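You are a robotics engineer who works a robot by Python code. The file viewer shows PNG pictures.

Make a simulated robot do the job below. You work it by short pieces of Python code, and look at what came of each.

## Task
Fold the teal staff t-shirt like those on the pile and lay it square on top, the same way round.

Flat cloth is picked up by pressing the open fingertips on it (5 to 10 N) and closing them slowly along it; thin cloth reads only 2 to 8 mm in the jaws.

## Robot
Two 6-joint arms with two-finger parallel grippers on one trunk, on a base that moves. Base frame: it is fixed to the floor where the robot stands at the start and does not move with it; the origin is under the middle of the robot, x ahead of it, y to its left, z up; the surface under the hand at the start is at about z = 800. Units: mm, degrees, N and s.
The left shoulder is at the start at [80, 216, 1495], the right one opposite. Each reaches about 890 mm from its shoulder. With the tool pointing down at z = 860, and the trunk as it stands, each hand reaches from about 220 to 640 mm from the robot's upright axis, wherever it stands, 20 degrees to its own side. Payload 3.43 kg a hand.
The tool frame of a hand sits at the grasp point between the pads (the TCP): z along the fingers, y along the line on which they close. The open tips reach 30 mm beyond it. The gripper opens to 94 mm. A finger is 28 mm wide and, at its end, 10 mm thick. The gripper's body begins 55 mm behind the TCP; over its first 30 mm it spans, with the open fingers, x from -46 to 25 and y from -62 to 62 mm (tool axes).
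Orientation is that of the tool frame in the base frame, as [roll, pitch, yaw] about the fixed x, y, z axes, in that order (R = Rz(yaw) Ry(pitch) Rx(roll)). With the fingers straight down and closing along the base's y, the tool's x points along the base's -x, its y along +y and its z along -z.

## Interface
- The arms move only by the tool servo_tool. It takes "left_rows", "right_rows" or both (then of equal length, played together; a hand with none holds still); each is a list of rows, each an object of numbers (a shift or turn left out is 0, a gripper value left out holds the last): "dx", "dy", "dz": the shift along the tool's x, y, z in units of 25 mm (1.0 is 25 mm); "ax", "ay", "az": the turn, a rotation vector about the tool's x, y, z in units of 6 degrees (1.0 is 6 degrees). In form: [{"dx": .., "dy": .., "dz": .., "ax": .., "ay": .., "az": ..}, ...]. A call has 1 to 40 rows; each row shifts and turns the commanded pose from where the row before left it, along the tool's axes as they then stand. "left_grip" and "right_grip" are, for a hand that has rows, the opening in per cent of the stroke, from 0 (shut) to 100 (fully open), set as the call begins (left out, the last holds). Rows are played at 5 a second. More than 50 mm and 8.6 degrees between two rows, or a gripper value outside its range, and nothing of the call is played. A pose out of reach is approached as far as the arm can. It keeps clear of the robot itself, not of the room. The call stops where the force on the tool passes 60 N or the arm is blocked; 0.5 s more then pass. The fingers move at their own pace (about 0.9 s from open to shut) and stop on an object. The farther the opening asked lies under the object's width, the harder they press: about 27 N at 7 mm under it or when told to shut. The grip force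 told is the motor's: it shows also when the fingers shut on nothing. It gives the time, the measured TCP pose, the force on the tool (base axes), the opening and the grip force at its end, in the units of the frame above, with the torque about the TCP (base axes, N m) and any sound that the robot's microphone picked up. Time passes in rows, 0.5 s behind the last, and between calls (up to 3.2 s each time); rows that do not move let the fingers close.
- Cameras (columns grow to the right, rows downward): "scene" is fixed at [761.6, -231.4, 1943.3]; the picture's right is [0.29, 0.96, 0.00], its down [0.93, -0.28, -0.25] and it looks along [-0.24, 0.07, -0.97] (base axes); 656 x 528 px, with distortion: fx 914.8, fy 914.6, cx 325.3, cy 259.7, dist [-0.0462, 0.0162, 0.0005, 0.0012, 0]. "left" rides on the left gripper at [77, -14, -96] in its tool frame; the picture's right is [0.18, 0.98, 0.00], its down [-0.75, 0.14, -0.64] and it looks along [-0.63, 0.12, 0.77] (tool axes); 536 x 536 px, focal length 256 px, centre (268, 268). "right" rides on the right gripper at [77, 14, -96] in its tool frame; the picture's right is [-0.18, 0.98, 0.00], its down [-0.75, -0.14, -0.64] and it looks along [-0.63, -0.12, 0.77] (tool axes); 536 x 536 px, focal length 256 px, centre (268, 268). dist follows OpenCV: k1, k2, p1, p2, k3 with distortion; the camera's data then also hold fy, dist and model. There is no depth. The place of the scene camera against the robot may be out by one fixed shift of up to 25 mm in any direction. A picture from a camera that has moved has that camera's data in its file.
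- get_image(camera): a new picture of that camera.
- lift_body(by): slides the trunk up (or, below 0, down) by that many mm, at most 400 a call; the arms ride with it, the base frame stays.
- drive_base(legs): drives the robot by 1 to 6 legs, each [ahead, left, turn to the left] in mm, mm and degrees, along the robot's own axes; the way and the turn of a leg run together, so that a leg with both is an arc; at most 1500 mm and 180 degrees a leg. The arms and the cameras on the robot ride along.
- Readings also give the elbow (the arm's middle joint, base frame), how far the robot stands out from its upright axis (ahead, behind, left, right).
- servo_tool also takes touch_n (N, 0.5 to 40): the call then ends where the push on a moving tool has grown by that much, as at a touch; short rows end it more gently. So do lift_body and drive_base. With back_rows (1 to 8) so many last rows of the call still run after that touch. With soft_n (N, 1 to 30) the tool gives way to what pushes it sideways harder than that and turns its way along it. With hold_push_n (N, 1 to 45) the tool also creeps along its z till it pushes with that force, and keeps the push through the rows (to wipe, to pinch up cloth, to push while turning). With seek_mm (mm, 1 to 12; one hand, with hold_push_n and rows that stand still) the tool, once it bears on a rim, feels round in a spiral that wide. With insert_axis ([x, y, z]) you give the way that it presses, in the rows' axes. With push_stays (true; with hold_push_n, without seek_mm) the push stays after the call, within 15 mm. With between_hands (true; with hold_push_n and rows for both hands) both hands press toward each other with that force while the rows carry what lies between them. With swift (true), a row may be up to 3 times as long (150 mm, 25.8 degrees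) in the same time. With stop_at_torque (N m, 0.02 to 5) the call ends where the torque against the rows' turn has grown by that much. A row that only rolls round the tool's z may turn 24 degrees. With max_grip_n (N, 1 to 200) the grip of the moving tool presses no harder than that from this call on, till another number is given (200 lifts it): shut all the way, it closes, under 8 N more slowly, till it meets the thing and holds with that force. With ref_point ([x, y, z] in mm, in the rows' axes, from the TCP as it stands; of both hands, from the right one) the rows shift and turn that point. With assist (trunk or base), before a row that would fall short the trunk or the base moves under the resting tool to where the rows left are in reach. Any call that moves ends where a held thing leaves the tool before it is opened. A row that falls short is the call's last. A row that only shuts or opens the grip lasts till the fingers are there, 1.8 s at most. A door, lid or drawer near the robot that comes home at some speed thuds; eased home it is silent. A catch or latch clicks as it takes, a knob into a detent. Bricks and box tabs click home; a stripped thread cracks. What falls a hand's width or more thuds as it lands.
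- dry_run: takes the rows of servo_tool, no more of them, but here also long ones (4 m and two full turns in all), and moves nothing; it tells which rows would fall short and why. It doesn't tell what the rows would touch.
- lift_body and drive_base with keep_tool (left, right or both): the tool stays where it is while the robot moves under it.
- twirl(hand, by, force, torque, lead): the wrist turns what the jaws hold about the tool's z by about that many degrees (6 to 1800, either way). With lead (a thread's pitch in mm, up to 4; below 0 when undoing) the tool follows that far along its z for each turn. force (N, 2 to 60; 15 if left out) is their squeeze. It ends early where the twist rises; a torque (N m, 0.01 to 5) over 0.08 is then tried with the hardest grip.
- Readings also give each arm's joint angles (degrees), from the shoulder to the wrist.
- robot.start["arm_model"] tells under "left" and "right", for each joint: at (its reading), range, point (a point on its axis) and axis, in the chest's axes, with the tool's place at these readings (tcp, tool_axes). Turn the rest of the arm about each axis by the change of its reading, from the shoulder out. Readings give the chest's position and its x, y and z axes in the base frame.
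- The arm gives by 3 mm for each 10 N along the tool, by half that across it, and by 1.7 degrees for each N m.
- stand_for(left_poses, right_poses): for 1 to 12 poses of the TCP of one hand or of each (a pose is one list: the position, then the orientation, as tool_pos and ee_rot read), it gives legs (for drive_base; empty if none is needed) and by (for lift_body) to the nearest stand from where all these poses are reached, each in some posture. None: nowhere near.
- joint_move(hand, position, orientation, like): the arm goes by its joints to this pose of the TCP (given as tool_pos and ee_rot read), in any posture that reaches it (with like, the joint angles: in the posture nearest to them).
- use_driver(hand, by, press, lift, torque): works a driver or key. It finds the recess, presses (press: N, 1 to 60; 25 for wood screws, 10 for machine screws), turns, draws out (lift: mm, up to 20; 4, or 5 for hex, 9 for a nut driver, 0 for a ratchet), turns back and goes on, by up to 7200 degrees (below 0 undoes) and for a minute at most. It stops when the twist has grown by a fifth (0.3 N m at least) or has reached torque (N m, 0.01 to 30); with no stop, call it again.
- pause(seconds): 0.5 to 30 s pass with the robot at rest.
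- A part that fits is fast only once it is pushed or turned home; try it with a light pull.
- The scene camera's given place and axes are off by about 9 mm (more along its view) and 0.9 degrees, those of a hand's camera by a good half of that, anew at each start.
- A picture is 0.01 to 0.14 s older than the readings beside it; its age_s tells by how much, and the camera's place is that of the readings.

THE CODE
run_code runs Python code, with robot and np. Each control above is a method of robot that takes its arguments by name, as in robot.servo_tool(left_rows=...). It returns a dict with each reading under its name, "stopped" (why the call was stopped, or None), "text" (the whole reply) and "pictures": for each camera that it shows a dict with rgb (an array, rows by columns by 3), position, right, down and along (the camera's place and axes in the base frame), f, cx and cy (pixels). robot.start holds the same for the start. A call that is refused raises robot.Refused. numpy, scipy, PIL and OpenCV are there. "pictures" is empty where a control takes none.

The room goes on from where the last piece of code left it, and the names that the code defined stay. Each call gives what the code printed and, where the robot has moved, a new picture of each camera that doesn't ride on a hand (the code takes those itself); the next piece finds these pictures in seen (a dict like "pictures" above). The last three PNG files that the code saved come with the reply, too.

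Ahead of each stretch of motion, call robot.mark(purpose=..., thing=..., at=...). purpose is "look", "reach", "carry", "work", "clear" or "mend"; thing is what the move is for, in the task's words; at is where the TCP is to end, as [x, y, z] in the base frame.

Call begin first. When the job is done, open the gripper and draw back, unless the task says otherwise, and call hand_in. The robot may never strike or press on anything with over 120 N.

Request:
begin()

```text
The code runs in /workdir/runs/start0.
clock: 0.0
left_tool_pos: [572.6, 68.3, 1012.2]
left_ee_rot: [179.9, 0.1, -179.7]
left_ft_force: [0.0, 0.0, 0.0]
left_ft_torque: [0.0, 0.0, 0.0]
left_width: 94.0
left_gripper_force: 0.1
left_joint angles: [-16.7, 26.6, 0.0, 75.4, -0.1, -101.9, 17.0]
left_elbow: [267.0, 160.0, 1188.0]
right_tool_pos: [456.1, -352.0, 1041.5]
right_ee_rot: [-179.9, 0.3, 180.0]
right_ft_force: [0.0, 0.0, 0.0]
right_ft_torque: [0.0, 0.0, 0.0]
right_width: 94.0
right_gripper_force: 0.1
right_joint angles: [19.9, 9.4, 0.0, 106.0, 0.0, -115.1, -20.0]
right_elbow: [170.0, -248.1, 1144.0]
trunk travel left (down, up): [-827.0, 13.0]
robot x, y, heading: [1.9, -2.6, -0.1]
stands out: [620.0, 330.0, 300.0, 410.0]
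chest position: [0.4, -0.1, 1495.1]
chest axes: [[1.0, 0.0, -0.0002], [0.0, 1.0, 0.0001], [0.0002, -0.0001, 1.0]]
at 0 s; pictures: scene
```

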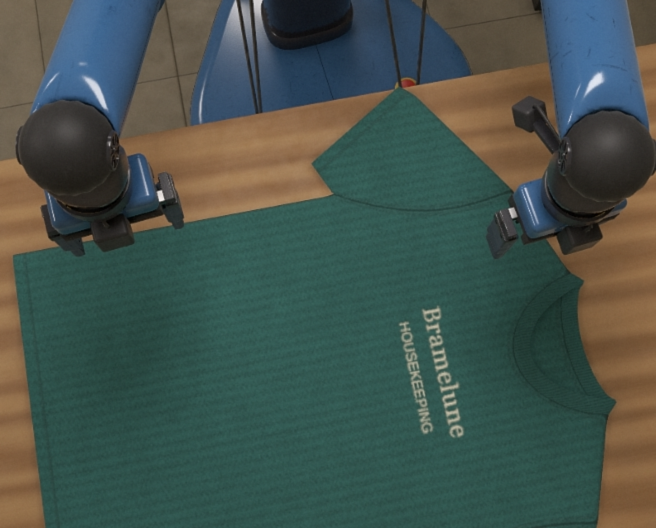

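```python
from PIL import Image
import json
print(robot.start.keys())
for k,v in robot.start.items():
    if k not in('pictures',): print(k, v)
def save(p,name,scale=1):
    im=Image.fromarray(p['rgb'])
    if scale!=1: im=im.resize((int(im.width*scale),int(im.height*scale)),Image.LANCZOS)
    im.save(name)
P0={}
for c in ['scene','left','right']:
    r=robot.get_image(camera=c)
    p=r['pictures'][c]; P0[c]=p
    print(c,{k:v for k,v in p.items() if k!='rgb'})
    save(p,c+'0.png',1.6)
```

```text
dict_keys(['stopped', 'text', 'clock', 'left_tool_pos', 'left_ee_rot', 'left_ft_force', 'left_ft_torque', 'left_width', 'left_gripper_force', 'left_joint angles', 'left_elbow', 'right_tool_pos', 'right_ee_rot', 'right_ft_force', 'right_ft_torque', 'right_width', 'right_gripper_force', 'right_joint angles', 'right_elbow', 'trunk travel left (down, up)', 'robot x, y, heading', 'stands out', 'chest position', 'chest axes', 'pictures', 'arm_model'])
stopped None
text clock: 0.0
left_tool_pos: [572.6, 68.3, 1012.2]
left_ee_rot: [179.9, 0.1, -179.7]
left_ft_force: [0.0, 0.0, 0.0]
left_ft_torque: [0.0, 0.0, 0.0]
left_width: 94.0
left_gripper_force: 0.1
left_joint angles: [-16.7, 26.6, 0.0, 75.4, -0.1, -101.9, 17.0]
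left_elbow: [267.0, 160.0, 1188.0]
right_tool_pos: [456.1, -352.0, 1041.5]
right_ee_rot: [-179.9, 0.3, 180.0]
right_ft_force: [0.0, 0.0, 0.0]
right_ft_torque: [0.0, 0.0, 0.0]
right_width: 94.0
right_gripper_force: 0.1
right_joint angles: [19.9, 9.4, 0.0, 106.0, 0.0, -115.1, -20.0]
right_elbow: [170.0, -248.1, 1144.0]
trunk travel left (down, up): [-827.0, 13.0]
robot x, y, heading: [1.9, -2.6, -0.1]
stands out: [620.0, 330.0, 300.0, 410.0]
chest position: [0.4, -0.1, 1495.1]
chest axes: [[1.0, 0.0, -0.0002], [0.0, 1.0, 0.0001], [0.0002, -0.0001, 1.0]]
clock 0.0
left_tool_pos [572.6, 68.3, 1012.2]
left_ee_rot [179.9, 0.1, -179.7]
left_ft_force [0.0, 0.0, 0.0]
left_ft_torque [0.0, 0.0, 0.0]
left_width 94.0
left_gripper_force 0.1
left_joint angles [-16.7, 26.6, 0.0, 75.4, -0.1, -101.9, 17.0]
left_elbow [267.0, 160.0, 1188.0]
right_tool_pos [456.1, -352.0, 1041.5]
right_ee_rot [-179.9, 0.3, 180.0]
right_ft_force [0.0, 0.0, 0.0]
right_ft_torque [0.0, 0.0, 0.0]
right_width 94.0
right_gripper_force 0.1
right_joint angles [19.9, 9.4, 0.0, 106.0, 0.0, -115.1, -20.0]
right_elbow [170.0, -248.1, 1144.0]
trunk travel left (down, up) [-827.0, 13.0]
robot x, y, heading [1.9, -2.6, -0.1]
stands out [620.0, 330.0, 300.0, 410.0]
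chest position [0.4, -0.1, 1495.1]
chest axes [[1.0, 0.0, -0.0002], [0.0, 1.0, 0.0001], [0.0002, -0.0001, 1.0]]
arm_model {'left': {'at': [-16.7, 26.57, 0.0, 75.42, -0.12, -101.89, 16.95], 'range': [[-107.0, 107.0], [-66.0, 124.0], [0.0, 0.0], [2.0, 147.0], [-164.0, 164.0], [-115.0, 115.0], [-172.0, 172.0]], 'point': [[79.6, 215.7, 102.1], [79.6, 215.7, 0.2], [126.3, 201.7, -97.0], [266.7, 159.6, -307.3], [369.3, 128.8, -322.4], [571.6, 68.2, -277.5], [571.8, 68.3, -347.5]], 'axis': [[-0.0002, 0.0001, 1.0], [-0.2873, -0.9578, 0.0], [0.0, 0.0, 0.0], [-0.2873, -0.9578, 0.0], [-0.9369, 0.281, -0.208], [-0.2869, -0.958, -0.002], [-0.0025, -0.0014, 1.0]], 'slides': [False, False, False, False, False, False, False], 'tcp': [572.1, 68.4, -482.5], 'tool_axes': [[-1.0, -0.0049, -0.0025], [-0.0049, 1.0, 0.0014], [0.0025, 0.0014, -1.0]]}, 'right': {'at': [19.94, 9.44, 0.0, 106.0, 0.02, -115.1, -19.97], 'range': [[-107.0, 107.0], [-66.0, 124.0], [0.0, 0.0], [2.0, 147.0], [-164.0, 164.0], [-115.0, 115.0], [-172.0, 172.0]], 'point': [[79.6, -215.5, 102.1], [79.6, -215.5, 0.2], [96.4, -221.6, -107.0], [169.9, -248.3, -351.2], [271.1, -285.0, -341.0], [454.4, -351.5, -248.2], [454.8, -351.6, -318.2]], 'axis': [[0.0002, -0.0001, -1.0], [-0.3411, -0.94, 0.0], [0.0, 0.0, 0.0], [-0.3411, -0.94, 0.0], [0.8488, -0.308, 0.4297], [-0.3409, -0.9401, -0.0003], [0.0059, -0.0018, -1.0]], 'slides': [False, False, False, False, False, False, False], 'tcp': [455.6, -351.9, -453.2], 'tool_axes': [[-1.0, -0.0006, -0.0059], [-0.0006, 1.0, -0.0018], [0.0059, -0.0018, -1.0]]}}
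scene {'position': array([ 761.6, -231.4, 1943.3]), 'right': array([0.2888, 0.9574, 0.    ]), 'down': array([ 0.928 , -0.2799, -0.246 ]), 'along': array([-0.2355,  0.071 , -0.9693]), 'f': 914.8, 'cx': 325.3, 'cy': 259.7, 'fy': 914.6, 'dist': array([-0.0462,  0.0162,  0.0005,  0.0012,  0.    ]), 'model': 'radial', 'age_s': 0.107}
left {'position': array([ 496.2,   52.4, 1107.8]), 'right': array([-0.1896,  0.9819,  0.0018]), 'down': array([0.7507, 0.1437, 0.6448]), 'along': array([ 0.6329,  0.1236, -0.7644]), 'f': 255.7, 'cx': 268.0, 'cy': 268.0, 'age_s': 0.05}
right {'position': array([ 378.7, -337.6, 1137.4]), 'right': array([1.830e-01, 9.831e-01, 7.000e-04]), 'down': array([ 0.7495, -0.1399,  0.6471]), 'along': array([ 0.6362, -0.1179, -0.7624]), 'f': 255.7, 'cx': 268.0, 'cy': 268.0, 'age_s': 0.05}
at 0 s; pictures: scene0.png, left0.png, right0.png
```

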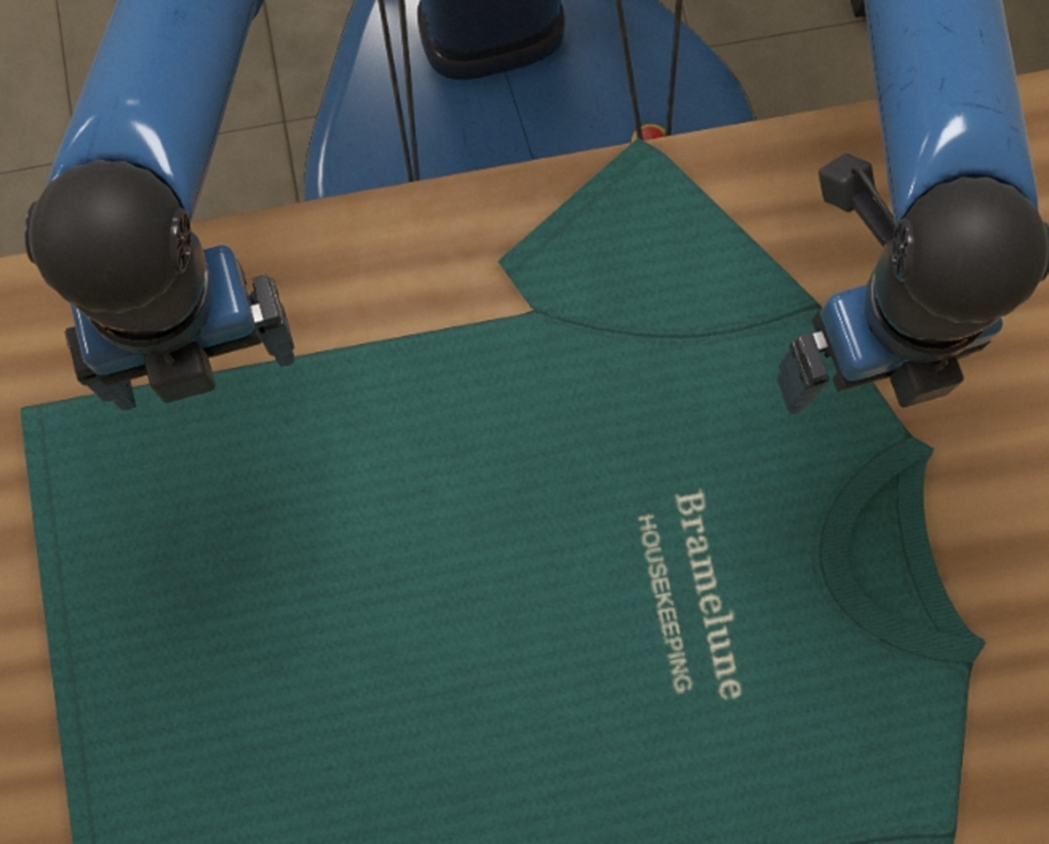

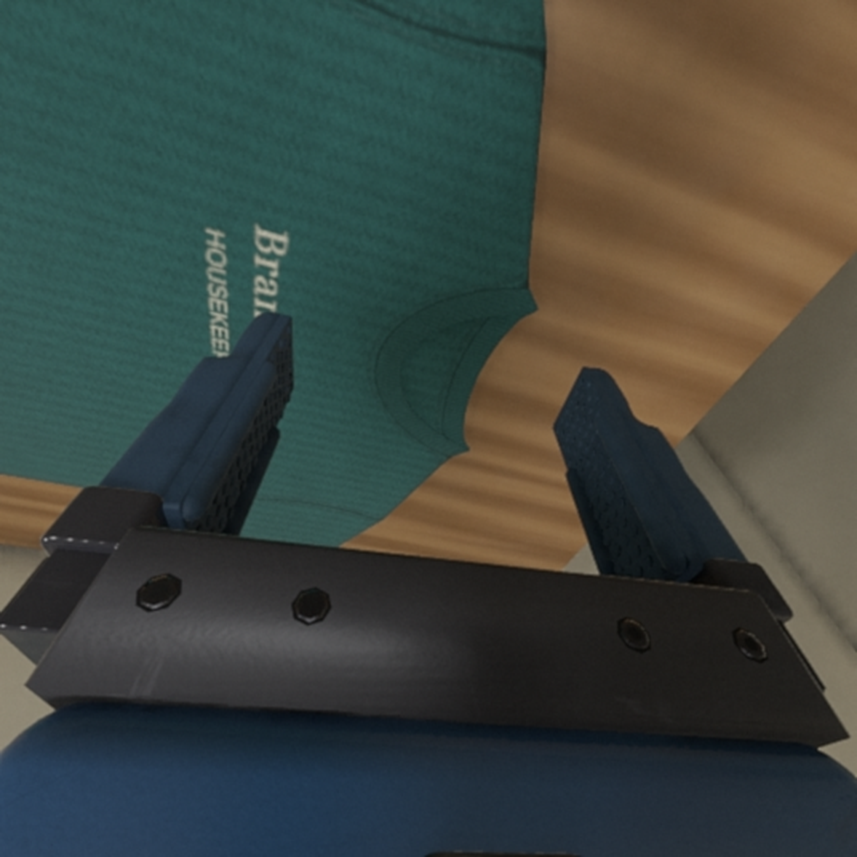

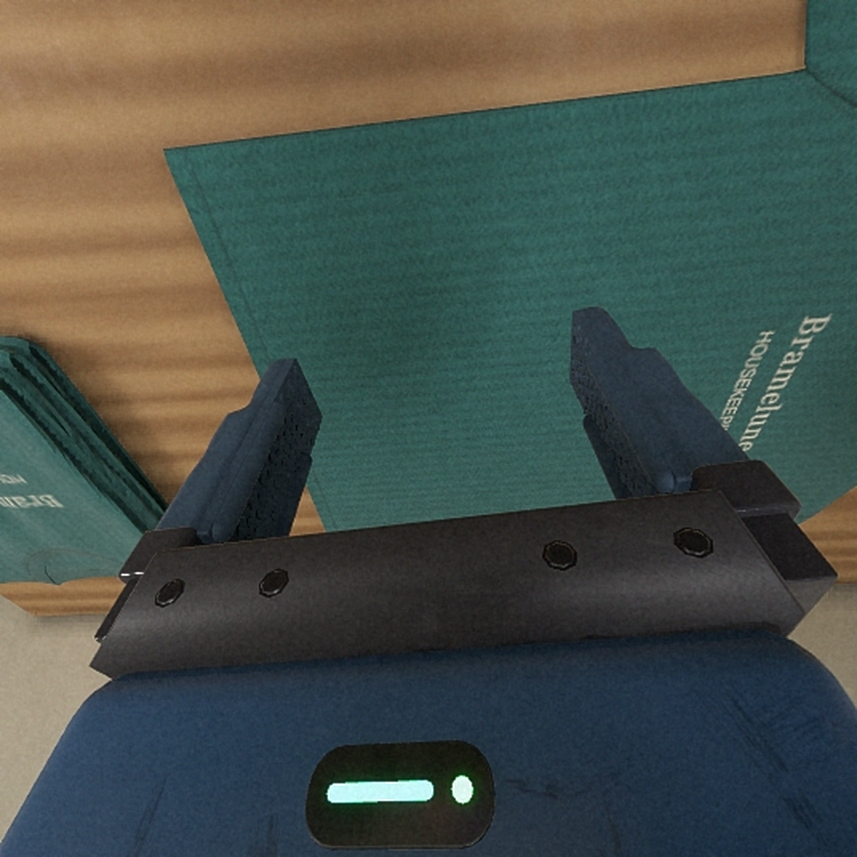

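```python
import cv2
from PIL import ImageDraw
from scipy.spatial.transform import Rotation as Rot
def proj(p,X):
    X=np.asarray(X,float); d=X-np.asarray(p['position'])
    z=d@np.asarray(p['along']); x=d@np.asarray(p['right'])/z; y=d@np.asarray(p['down'])/z
    if 'dist' in p:
        k1,k2,p1,p2,k3=p['dist']; r2=x*x+y*y; s=1+k1*r2+k2*r2*r2+k3*r2**3
        x,y=x*s+2*p1*x*y+p2*(r2+2*x*x), y*s+p1*(r2+2*y*y)+2*p2*x*y
    u=p['f']*x+p['cx']; v=p.get('fy',p['f'])*y+p['cy']
    return np.where(z>1,u,-1e4),np.where(z>1,v,-1e4)
def ray(p,u,v):
    x=(u-p['cx'])/p['f']; y=(v-p['cy'])/p.get('fy',p['f'])
    if 'dist' in p:
        K=np.array([[p['f'],0,p['cx']],[0,p['fy'],p['cy']],[0,0,1]])
        x,y=cv2.undistortPoints(np.array([[[u,v]]],float),K,np.asarray(p['dist'],float))[0,0]
    return x*np.asarray(p['right'])+y*np.asarray(p['down'])+np.asarray(p['along'])
def back(p,u,v,z=800):
    d=ray(p,u,v); o=np.asarray(p['position']); return o+d*(z-o[2])/d[2]
def ortho(p,xr=(200,1100),yr=(-1000,400),z=800,s=1.0,grid=100):
    # up = +x, left = +y
    xs=np.arange(xr[1],xr[0],-1/s); ys=np.arange(yr[1],yr[0],-1/s)
    X,Y=np.meshgrid(xs,ys,indexing='ij')
    u,v=proj(p,np.stack([X,Y,np.full_like(X,z)],-1))
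    im=cv2.remap(p['rgb'],u.astype(np.float32),v.astype(np.float32),cv2.INTER_CUBIC)
    im=Image.fromarray(im); 
    if grid:
        d=ImageDraw.Draw(im,'RGBA')
        for x in range(int(np.ceil(xr[0]/grid))*grid,int(xr[1])+1,grid):
            r=(xr[1]-x)*s; d.line([(0,r),(im.width,r)],fill=(255,255,255,70)); d.text((2,r+1),str(x),fill=(255,255,0,255))
        for y in range(int(np.ceil(yr[0]/grid))*grid,int(yr[1])+1,grid):
            c=(yr[1]-y)*s; d.line([(c,0),(c,im.height)],fill=(255,255,255,70)); d.text((c+2,2),str(y),fill=(255,255,0,255))
    return im
for c in P0: ortho(P0[c],xr=(150,1250),yr=(-1150,450),s=0.8).save('o_'+c+'.png')
```

```text
at 0 s; pictures: o_scene.png, o_left.png, o_right.png
```

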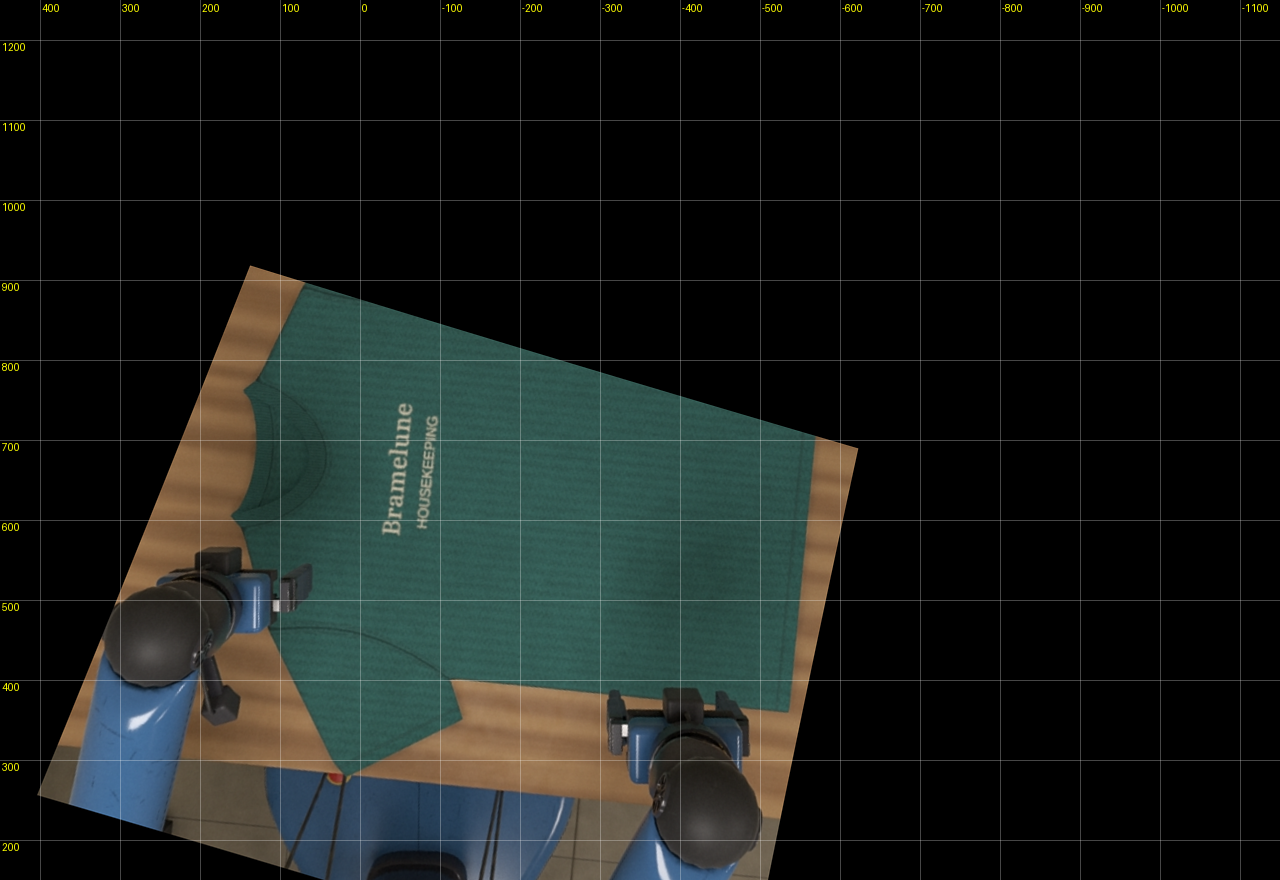

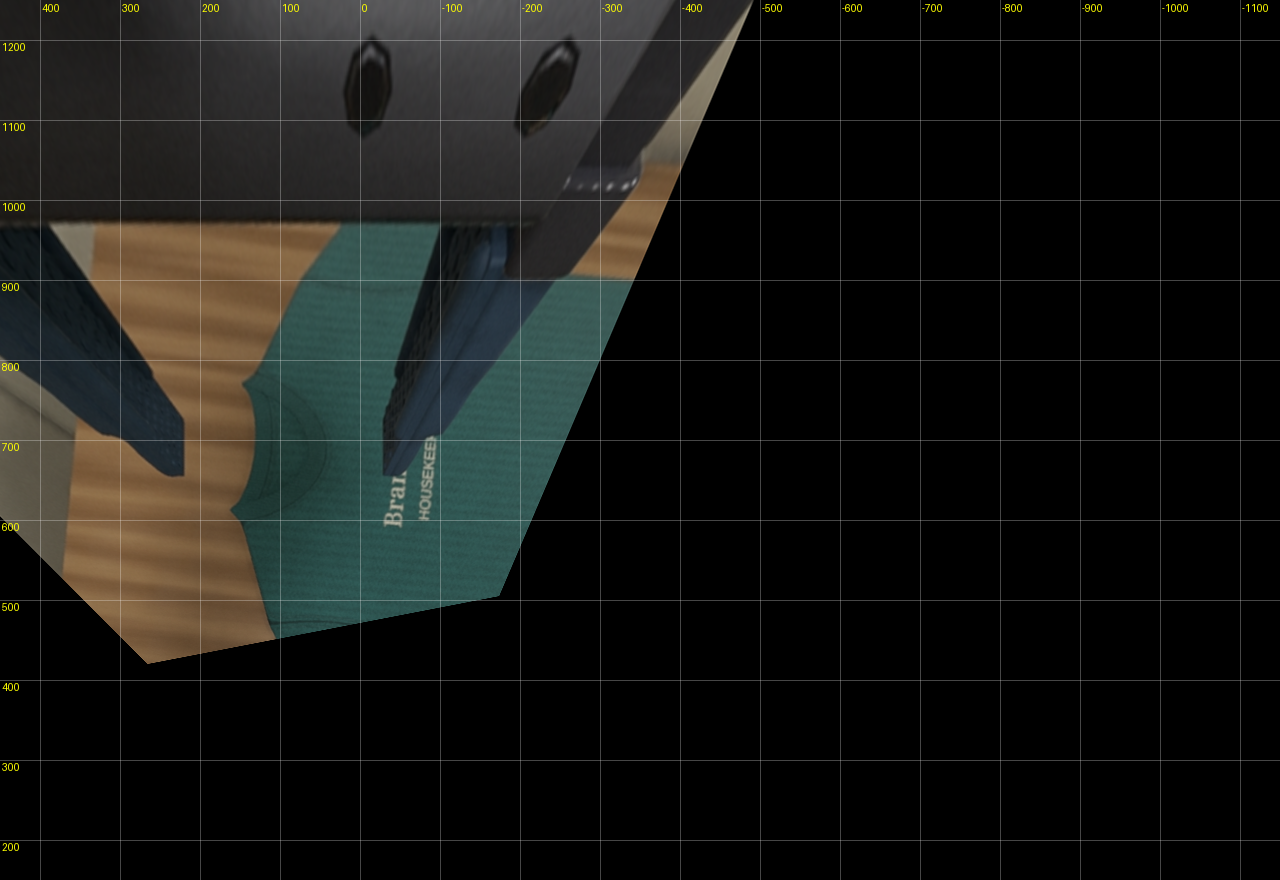

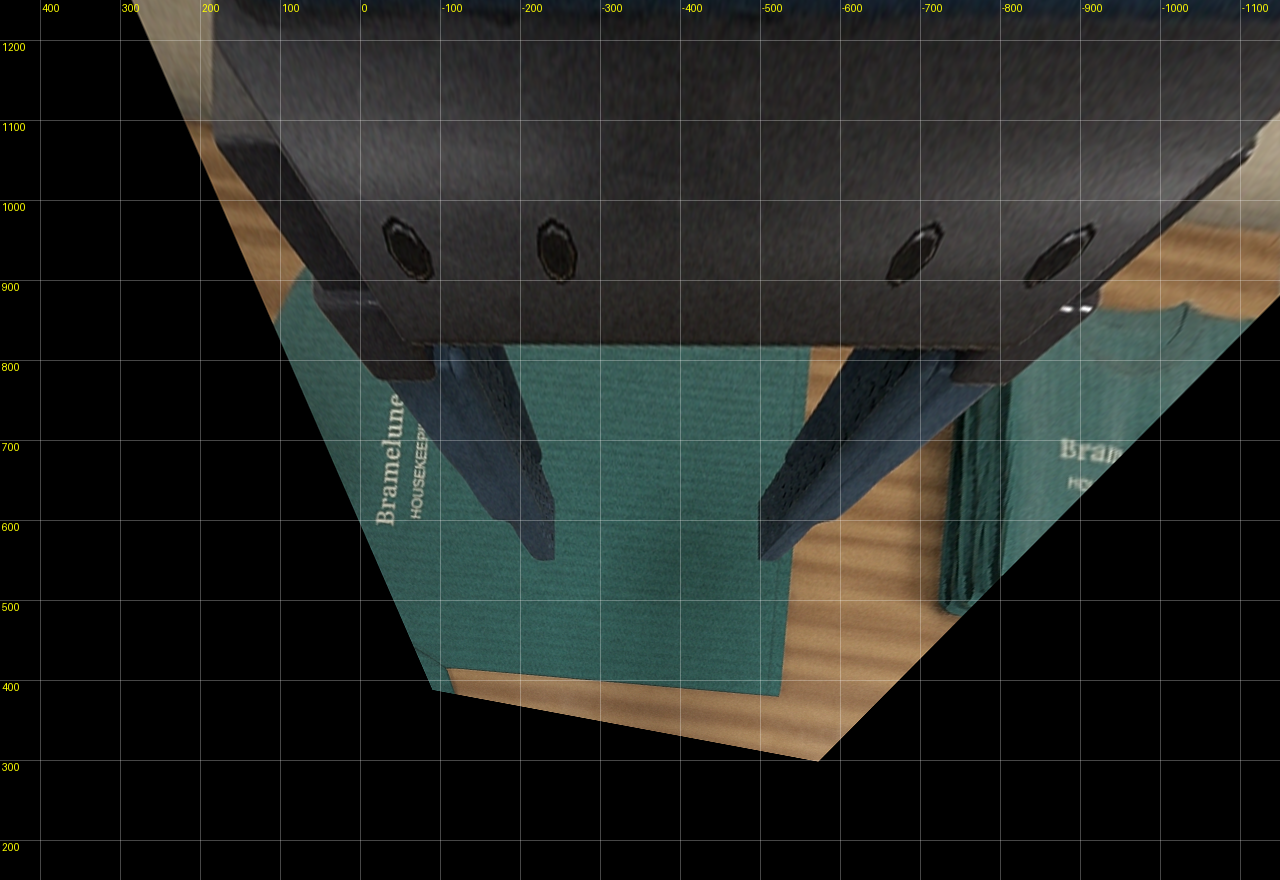

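```python
from scipy.optimize import least_squares
AM=robot.start['arm_model']
def fk(h,q):
    m=AM[h]; R=np.eye(3); t=np.zeros(3); pts=[]
    for i in range(7):
        a=np.array(m['axis'][i]); p=np.array(m['point'][i])
        pts.append(R@p+t)
        if np.linalg.norm(a)<.5: continue
        Ri=Rot.from_rotvec(a/np.linalg.norm(a)*np.radians(q[i]-m['at'][i])).as_matrix()
        t=R@(p-Ri@p)+t; R=R@Ri
    return R@np.array(m['tcp'])+t, R@np.array(m['tool_axes']).T, pts
def ik(h,pos,Rt,chest=(0,0,1495),head=0,q0=None):
    Rz=Rot.from_euler('z',head,degrees=True).as_matrix()
    p=Rz.T@(np.array(pos)-np.array(chest)); Rl=Rz.T@Rt
    m=AM[h]; idx=[0,1,3,4,5,6]; rg=np.array(m['range'])[idx]
    q0=np.array(m['at'] if q0 is None else q0,float)
    def f(x):
        q=np.zeros(7); q[idx]=x; a,B,_=fk(h,q)
        return np.r_[a-p,200*Rot.from_matrix(B@Rl.T).as_rotvec()]
    s=least_squares(f,np.clip(q0[idx],rg[:,0]+.01,rg[:,1]-.01),bounds=(rg[:,0],rg[:,1]))
    q=np.zeros(7); q[idx]=s.x
    return q,np.linalg.norm(s.fun),Rz@fk(h,q)[2][3]+np.array(chest)
def RPY(r,p,y): return Rot.from_euler('xyz',[r,p,y],degrees=True).as_matrix()
S=P0['scene']
save(S,'s2.png',2)
pts={'hem_near':(13.5,255),'hem_far_vis':(45.5,527),'armpit':(333,194.5),'cuff_low':(312,163.5),'cuff_tip':(400,86.5),'sh_near':(512,192),'neck_near':(583,281),'neck_far':(615.5,401),'sh_far':(597,522),'tab1':(0,160),'tab2':(655,44),'tab3':(190,125)}
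W={k:back(S,*v) for k,v in pts.items()}
for k,v in W.items(): print(k,v.round(1))
def ang(a,b): d=b-a; return np.degrees(np.arctan2(d[1],d[0]))
print(ang(W['hem_near'],W['armpit']),ang(W['hem_near'],W['hem_far_vis']),ang(W['neck_near'],W['neck_far']),ang(W['tab1'],W['tab2']))
print('column',back(S,307,45,280), 'estop',back(S,407,82,280))
ortho(P0['right'],xr=(400,950),yr=(-1150,-600),z=850,s=1.6).save('o_pile.png')
```

```text
hem_near [ 360.7 -533.7  800. ]
hem_far_vis [ 705.4 -568.3  800. ]
armpit [ 402.1 -112.5  800. ]
cuff_low [ 352.7 -126.5  800. ]
cuff_tip [280.8  19.4 800. ]
sh_near [466.7 114.1 800. ]
neck_near [606.5 161.3 800. ]
neck_far [762.1 146.  800. ]
sh_far [891.9  72.2 800. ]
tab1 [ 226.6 -524.2  800. ]
tab2 [320.6 377.4 800. ]
tab3 [ 252.6 -267.8  800. ]
84.38479657409214 -5.723959857300196 -5.600485373715872 84.04444811894854
column [-77.54701118 -16.72457707 280.        ] estop [ 56.91126009 149.73030052 280.        ]
at 0 s; pictures: s2.png, o_pile.png
```

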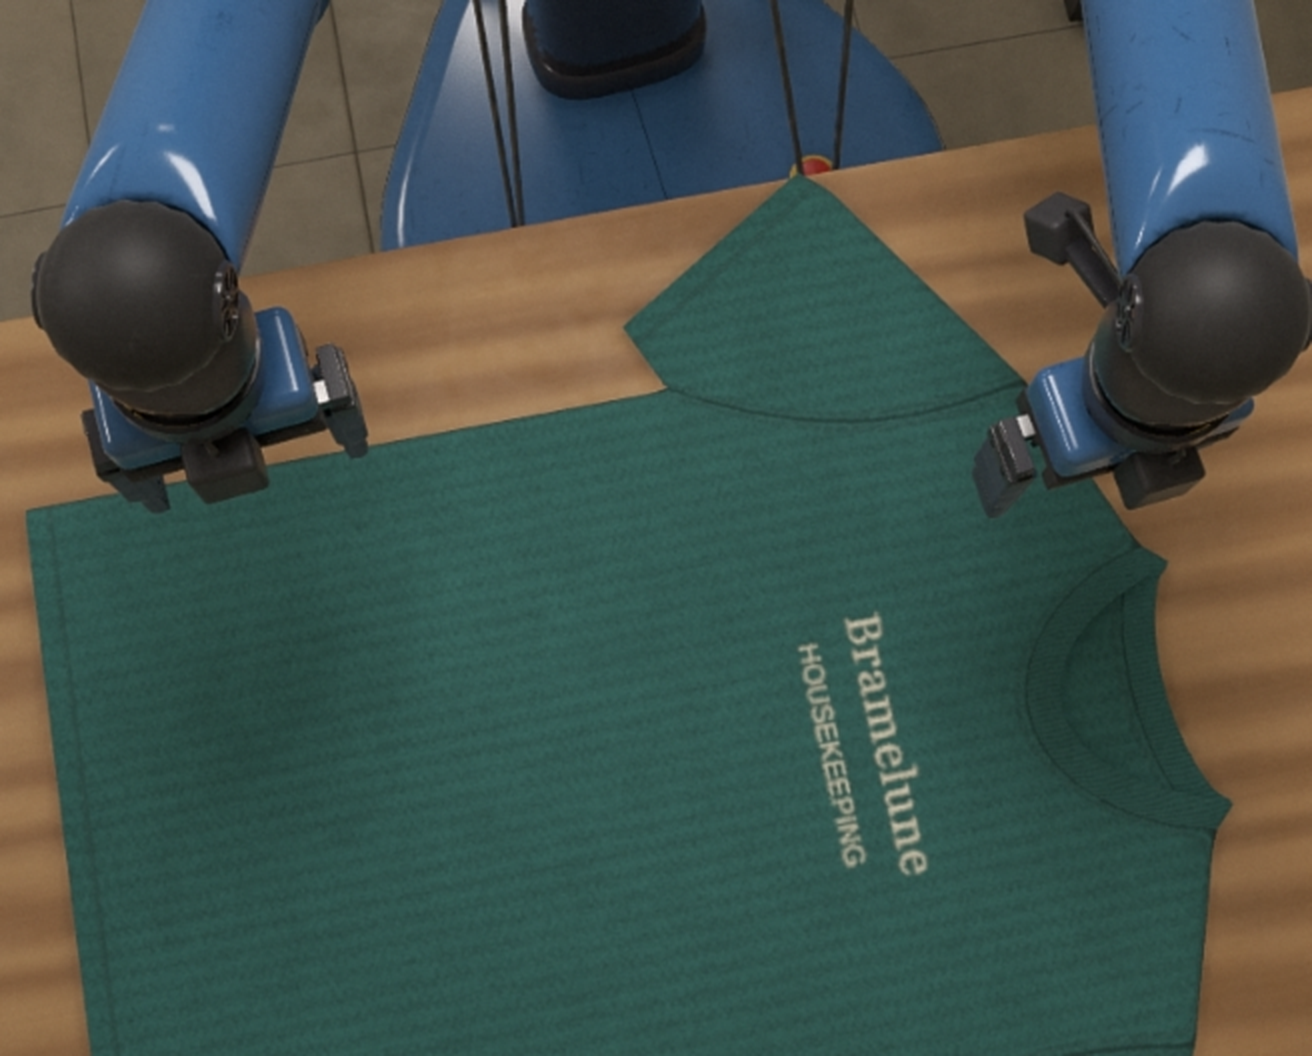

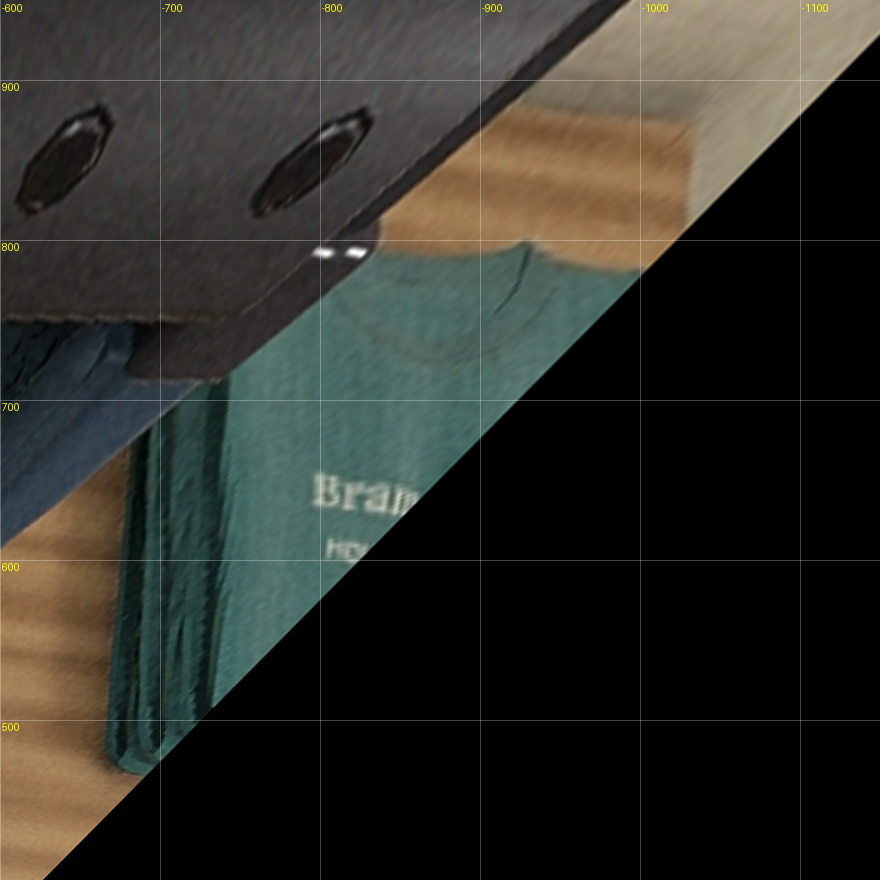

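```python
TH=-5.7
U=np.array([np.cos(np.radians(TH)),np.sin(np.radians(TH)),0]); V=np.array([-U[1],U[0],0]); Z=np.array([0,0,1.])
def w(u,v,z): return u*U+v*V+z*Z
def uv(p): p=np.asarray(p,float); return np.array([p@U,p@V,p[2]])
for k,v in W.items(): print(k,uv(v).round(1))
def Rdown(yaw,lean_u=0,lean_v=0):
    # yaw relative to table frame; lean_u>0: fingers point outward (+u); lean_v>0: fingers point to +v
    return Rot.from_rotvec(np.radians(-lean_u)*V+np.radians(lean_v)*U).as_matrix()@RPY(180,0,yaw+TH)
for cz in (1495,1420,1350,1300):
    print('chest',cz)
    for (u,z) in [(526,828),(600,828),(600,1100),(530,1100),(450,1100),(340,1100),(310,828),(310,900)]:
        out=[]
        for h,v,yaw in (('left',160,90),('right',-470,-90)):
            q,e,el=ik(h,w(u,v,z),Rdown(yaw),chest=w(0,-155,cz),head=TH)
            out.append((round(e,1),q.round().tolist(),round(el[2])))
        print(u,z,out)
```

```text
hem_near [ 411.9 -495.3  800. ]
hem_far_vis [ 758.3 -495.4  800. ]
armpit [411.3 -72.  800. ]
cuff_low [363.6 -90.9 800. ]
cuff_tip [277.5  47.2 800. ]
sh_near [453.1 159.9 800. ]
neck_near [587.5 220.7 800. ]
neck_far [743.9 221.  800. ]
sh_far [880.3 160.4 800. ]
tab1 [ 277.5 -499.1  800. ]
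tab2 [281.6 407.3 800. ]
tab3 [ 277.9 -241.4  800. ]
chest 1495
526 828 [(np.float64(0.0), [13.0, 22.0, 0.0, 49.0, -0.0, -71.0, -103.0], 1173), (np.float64(0.0), [13.0, 22.0, 0.0, 49.0, -0.0, -71.0, -103.0], 1173)]
600 828 [(np.float64(15.3), [11.0, 43.0, 0.0, 12.0, -0.0, -52.0, -101.0], 1253), (np.float64(15.2), [11.0, 43.0, 0.0, 12.0, -0.0, -52.0, -101.0], 1253)]
600 1100 [(np.float64(0.0), [11.0, 32.0, 0.0, 82.0, -0.0, -114.0, -101.0], 1209), (np.float64(0.0), [11.0, 32.0, 0.0, 82.0, 0.0, -114.0, -101.0], 1209)]
530 1100 [(np.float64(21.8), [12.0, 19.0, 0.0, 100.0, -0.0, -115.0, -102.0], 1166), (np.float64(21.8), [12.0, 19.0, 0.0, 100.0, 0.0, -115.0, -102.0], 1166)]
450 1100 [(np.float64(36.2), [15.0, 6.0, 0.0, 118.0, -0.0, -115.0, -105.0], 1138), (np.float64(36.2), [15.0, 6.0, 0.0, 118.0, 0.0, -115.0, -105.0], 1138)]
340 1100 [(np.float64(38.7), [21.0, -12.0, 0.0, 137.0, -0.0, -115.0, -111.0], 1133), (np.float64(38.7), [21.0, -12.0, 0.0, 137.0, 0.0, -115.0, -111.0], 1133)]
310 828 [(np.float64(0.0), [23.0, -14.0, 0.0, 92.0, -0.0, -78.0, -113.0], 1135), (np.float64(0.0), [23.0, -14.0, 0.0, 92.0, -0.0, -78.0, -113.0], 1135)]
310 900 [(np.float64(0.0), [23.0, -16.0, 0.0, 107.0, -0.0, -91.0, -113.0], 1137), (np.float64(0.0), [23.0, -16.0, 0.0, 107.0, -0.0, -91.0, -113.0], 1137)]
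chest 1420
526 828 [(np.float64(0.0), [13.0, 17.0, 0.0, 70.0, -0.0, -87.0, -103.0], 1085), (np.float64(0.0), [13.0, 17.0, 0.0, 70.0, -0.0, -87.0, -103.0], 1085)]
600 828 [(np.float64(0.0), [11.0, 33.0, 0.0, 45.0, -0.0, -78.0, -101.0], 1135), (np.float64(0.0), [11.0, 33.0, 0.0, 45.0, -0.0, -78.0, -101.0], 1135)]
600 1100 [(np.float64(39.4), [11.0, 34.0, 0.0, 89.0, -0.0, -115.0, -101.0], 1140), (np.float64(39.4), [11.0, 34.0, 0.0, 89.0, 0.0, -115.0, -101.0], 1140)]
530 1100 [(np.float64(62.7), [12.0, 20.0, 0.0, 110.0, -0.0, -115.0, -102.0], 1092), (np.float64(62.8), [12.0, 20.0, 0.0, 110.0, 0.0, -115.0, -102.0], 1092)]
450 1100 [(np.float64(76.3), [15.0, 5.0, 0.0, 128.0, -0.0, -115.0, -105.0], 1063), (np.float64(76.3), [15.0, 5.0, 0.0, 128.0, 0.0, -115.0, -105.0], 1063)]
340 1100 [(np.float64(78.1), [21.0, -13.0, 0.0, 147.0, -0.0, -115.0, -111.0], 1059), (np.float64(78.1), [21.0, -13.0, 0.0, 147.0, 0.0, -115.0, -111.0], 1059)]
310 828 [(np.float64(0.0), [23.0, -17.0, 0.0, 108.0, -0.0, -91.0, -113.0], 1062), (np.float64(0.0), [23.0, -17.0, 0.0, 108.0, -0.0, -91.0, -113.0], 1062)]
310 900 [(np.float64(0.0), [23.0, -16.0, 0.0, 121.0, -0.0, -104.0, -113.0], 1062), (np.float64(0.0), [23.0, -16.0, 0.0, 121.0, -0.0, -104.0, -113.0], 1062)]
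chest 1350
526 828 [(np.float64(0.0), [13.0, 16.0, 0.0, 84.0, -0.0, -100.0, -103.0], 1013), (np.float64(0.0), [13.0, 16.0, 0.0, 84.0, 0.0, -100.0, -103.0], 1013)]
600 828 [(np.float64(0.0), [11.0, 30.0, 0.0, 64.0, -0.0, -93.0, -101.0], 1053), (np.float64(0.0), [11.0, 29.0, 0.0, 64.0, 0.0, -93.0, -101.0], 1053)]
600 1100 [(np.float64(75.4), [11.0, 36.0, 0.0, 95.0, -0.0, -115.0, -101.0], 1078), (np.float64(75.4), [11.0, 36.0, 0.0, 95.0, 0.0, -115.0, -101.0], 1078)]
530 1100 [(np.float64(98.6), [12.0, 21.0, 0.0, 117.0, -0.0, -115.0, -102.0], 1026), (np.float64(98.6), [12.0, 21.0, 0.0, 117.0, 0.0, -115.0, -102.0], 1026)]
450 1100 [(np.float64(112.8), [15.0, 7.0, 0.0, 136.0, -0.0, -115.0, -105.0], 995), (np.float64(112.8), [15.0, 7.0, 0.0, 136.0, 0.0, -115.0, -105.0], 995)]
340 1100 [(np.float64(123.0), [21.0, -8.0, 0.0, 147.0, -0.0, -115.0, -111.0], 986), (np.float64(122.9), [21.0, -8.0, 0.0, 147.0, 0.0, -115.0, -111.0], 986)]
310 828 [(np.float64(0.0), [23.0, -16.0, 0.0, 120.0, -0.0, -104.0, -113.0], 992), (np.float64(0.0), [23.0, -16.0, 0.0, 120.0, -0.0, -104.0, -113.0], 992)]
310 900 [(np.float64(7.8), [23.0, -15.0, 0.0, 132.0, -0.0, -115.0, -113.0], 990), (np.float64(7.8), [23.0, -15.0, 0.0, 132.0, -0.0, -115.0, -113.0], 990)]
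chest 1300
526 828 [(np.float64(0.0), [13.0, 18.0, 0.0, 91.0, -0.0, -109.0, -103.0], 966), (np.float64(0.0), [13.0, 18.0, 0.0, 91.0, 0.0, -109.0, -103.0], 966)]
600 828 [(np.float64(0.0), [11.0, 30.0, 0.0, 72.0, -0.0, -102.0, -101.0], 1004), (np.float64(0.0), [11.0, 30.0, 0.0, 72.0, 0.0, -102.0, -101.0], 1004)]
600 1100 [(np.float64(99.1), [11.0, 38.0, 0.0, 99.0, -0.0, -115.0, -101.0], 1038), (np.float64(99.1), [11.0, 38.0, 0.0, 99.0, 0.0, -115.0, -101.0], 1038)]
530 1100 [(np.float64(123.0), [12.0, 24.0, 0.0, 121.0, -0.0, -115.0, -102.0], 983), (np.float64(123.0), [12.0, 24.0, 0.0, 121.0, 0.0, -115.0, -102.0], 983)]
450 1100 [(np.float64(138.6), [15.0, 9.0, 0.0, 140.0, -0.0, -115.0, -105.0], 948), (np.float64(138.6), [15.0, 9.0, 0.0, 140.0, 0.0, -115.0, -105.0], 948)]
340 1100 [(np.float64(157.9), [21.0, -3.0, 0.0, 147.0, -0.0, -115.0, -111.0], 936), (np.float64(157.9), [21.0, -3.0, 0.0, 147.0, 0.0, -115.0, -111.0], 936)]
310 828 [(np.float64(0.0), [23.0, -15.0, 0.0, 128.0, -0.0, -114.0, -113.0], 940), (np.float64(0.0), [23.0, -15.0, 0.0, 128.0, -0.0, -114.0, -113.0], 940)]
310 900 [(np.float64(33.9), [23.0, -17.0, 0.0, 140.0, -0.0, -115.0, -113.0], 942), (np.float64(33.9), [23.0, -17.0, 0.0, 140.0, 0.0, -115.0, -113.0], 942)]
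at 0 s; pictures: none, as the robot has not moved
```

```python
st=robot.start
def toolpose(r,h): return np.array(r[h+'_tool_pos'],float),RPY(*r[h+'_ee_rot'])
CAM={}
for h in ('left','right'):
    p,R=toolpose(st,h); c=P0[h]
    CAM[h]=dict(position=R.T@(c['position']-p),right=R.T@c['right'],down=R.T@c['down'],along=R.T@c['along'])
def camat(h,p,R):
    c=CAM[h]; return dict(position=p+R@c['position'],right=R@c['right'],down=R@c['down'],along=R@c['along'],f=255.7,cx=268.,cy=268.)
box=[w(u,v,z) for z in (800,855) for u,v in ((540,-665),(890,-665),(890,-960),(540,-960))]
def Rlook(yaw,lean): 
    return Rot.from_euler('z',yaw+TH,degrees=True).as_matrix()@Rot.from_euler('y',-lean,degrees=True).as_matrix()@RPY(180,0,180)
ims=[]
for (u,v,z,yaw,lean) in [(540,-700,1100,-20,10),(530,-740,1120,-10,12),(520,-680,1140,-25,12)]:
    p=w(u,v,z);R=Rlook(yaw,lean); c=camat('right',p,R)
    print(ik('right',p,R,chest=w(0,-155,1495),head=TH), uv(c['position']))
    im=Image.fromarray(P0['right']['rgb']); d=ImageDraw.Draw(im)
    uu,vv=proj(c,np.array(box))
    for k in (0,4): d.polygon([(uu[k+i],vv[k+i]) for i in range(4)],outline=(255,0,0) if k else (255,255,0))
    ims.append(np.array(im))
Image.fromarray(np.hstack(ims)).save('plan.png')
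```

```text
(array([  36.61552139,   32.47992943,    0.        ,   80.97618885,
          2.92732346, -103.86139571,  -15.67966527]), np.float64(1.8260536708461703e-13), array([ 209.46148561, -528.69438538, 1209.43006467])) [ 457.98745049 -655.0046057  1181.51249116]
(array([  41.5547783 ,   35.67954951,    0.        ,   78.82410094,
          6.43762763, -104.16395779,  -29.41688599]), np.float64(9.238859280250348e-12), array([ 206.33322861, -553.96299852, 1222.48516813])) [ 438.67397632 -709.44531199 1198.23617092]
(array([  35.95480372,   29.41611802,    0.        ,   93.75262413,
          2.42823869, -111.37681813,   -9.8403829 ]), np.float64(2.570346432173856e-13), array([ 199.55195035, -516.39103173, 1197.76273196])) [ 439.69397029 -626.8495235  1218.23617092]
at 0 s; pictures: plan.png
```

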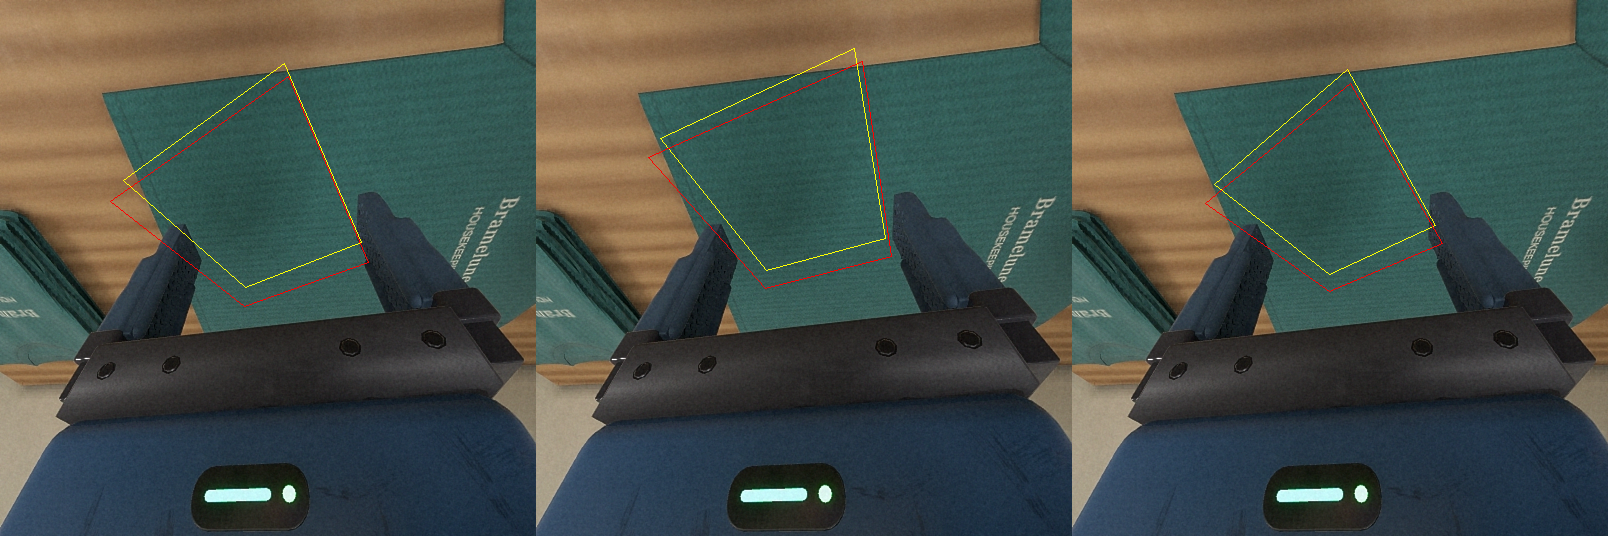

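```python
from scipy.spatial.transform import Slerp
LAST=dict(robot.start)
def show(r):
    global LAST
    LAST=r
    print('t',r.get('clock'),'stopped:',r.get('stopped'),'base',r.get('robot x, y, heading'),'chest z',r.get('chest position',[0,0,0])[2])
    for h in ('left','right'):
        if h+'_tool_pos' in r:
            print(' ',h,'uvz',uv(r[h+'_tool_pos']).round(1),'rot',r[h+'_ee_rot'],'F',r[h+'_ft_force'],'w',r[h+'_width'],'g',r[h+'_gripper_force'],'q',r[h+'_joint angles'])
    extra=[l for l in r['text'].split('\n') if not l.startswith(('left_','right_','clock','trunk travel','robot x','stands out','chest '))]
    if extra: print('  ',extra)
def rows_from(p0,R0,poses):
    rows=[]; p=np.array(p0,float); R=R0
    for (q,Q) in poses:
        d=R.T@(np.array(q)-p)/25; a=np.degrees(Rot.from_matrix(R.T@Q).as_rotvec())/6
        rows.append(dict(dx=float(d[0]),dy=float(d[1]),dz=float(d[2]),ax=float(a[0]),ay=float(a[1]),az=float(a[2])))
        p=np.array(q,float); R=Q
    return rows
def ease(n,k=0.25):
    t=np.linspace(0,1,400); v=np.minimum(1,np.minimum(t,1-t)/k+0.12); s=np.cumsum(v); s=(s-s[0])/(s[-1]-s[0])
    return np.interp(np.arange(1,n+1)/n,t,s)
def line(p0,R0,p1,R1,n,ctrl=None):
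    sl=Slerp([0,1],Rot.from_matrix([R0,R1])); out=[]
    for s in ease(n):
        s=min(1,s)
        p=(1-s)*p0+s*p1 if ctrl is None else (1-s)**2*p0+2*s*(1-s)*ctrl+s*s*p1
        out.append((p,sl(s).as_matrix()))
    return out
def snap(c):
    return robot.get_image(camera=c)['pictures'][c]
robot.mark(purpose='look',thing='the pile of folded t-shirts',at=w(530,-740,1120).tolist())
r=robot.drive_base(legs=[[-9.5,-152,-5.6]]); show(r)
P1={c:snap(c) for c in ('scene','left','right')}
p,R=toolpose(r,'right')
rows=rows_from(p,R,line(p,R,w(530,-740,1120),Rlook(-10,12),9))
r=robot.servo_tool(right_rows=rows); show(r)
P2={c:snap(c) for c in ('scene','right')}
save(P2['right'],'r2.png',2); save(P1['right'],'r1.png',1.6); save(P1['left'],'l1.png',1.6)
```

```text
t 2.1 stopped: None base [-16.8, -148.0, -5.5] chest z 1495.1
  left uvz [ 569.7  -81.8 1012.2] rot [179.8, 0.1, 174.6] F [0.9, 0.6, -0.2] w 94.0 g 0.2 q [-16.7, 26.6, 0.0, 75.4, -0.1, -101.9, 16.9]
  right uvz [ 453.3 -502.4 1041. ] rot [180.0, 0.3, 174.3] F [-1.4, 0.4, -0.1] w 94.0 g 0.0 q [20.0, 9.4, 0.0, 106.0, 0.0, -115.1, -20.0]
t 4.4 stopped: None base [-16.8, -147.6, -5.5] chest z 1495.1
  left uvz [ 569.8  -79.6 1012. ] rot [179.9, 0.1, 174.6] F [-0.5, 0.1, -0.4] w 94.0 g 0.1 q [-16.7, 26.6, 0.0, 75.4, -0.1, -101.9, 16.9]
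  right uvz [ 529.7 -738.2 1121. ] rot [-179.8, 12.1, 164.3] F [-1.3, 0.3, 0.6] w 94.0 g 0.1 q [41.8, 36.4, 0.0, 77.8, 6.4, -103.7, -29.7]
   ["right joints allow a turn about the tool's z of: [200.0, -140.0]"]
at 4 s; pictures: scene, r2.png, r1.png, l1.png
```

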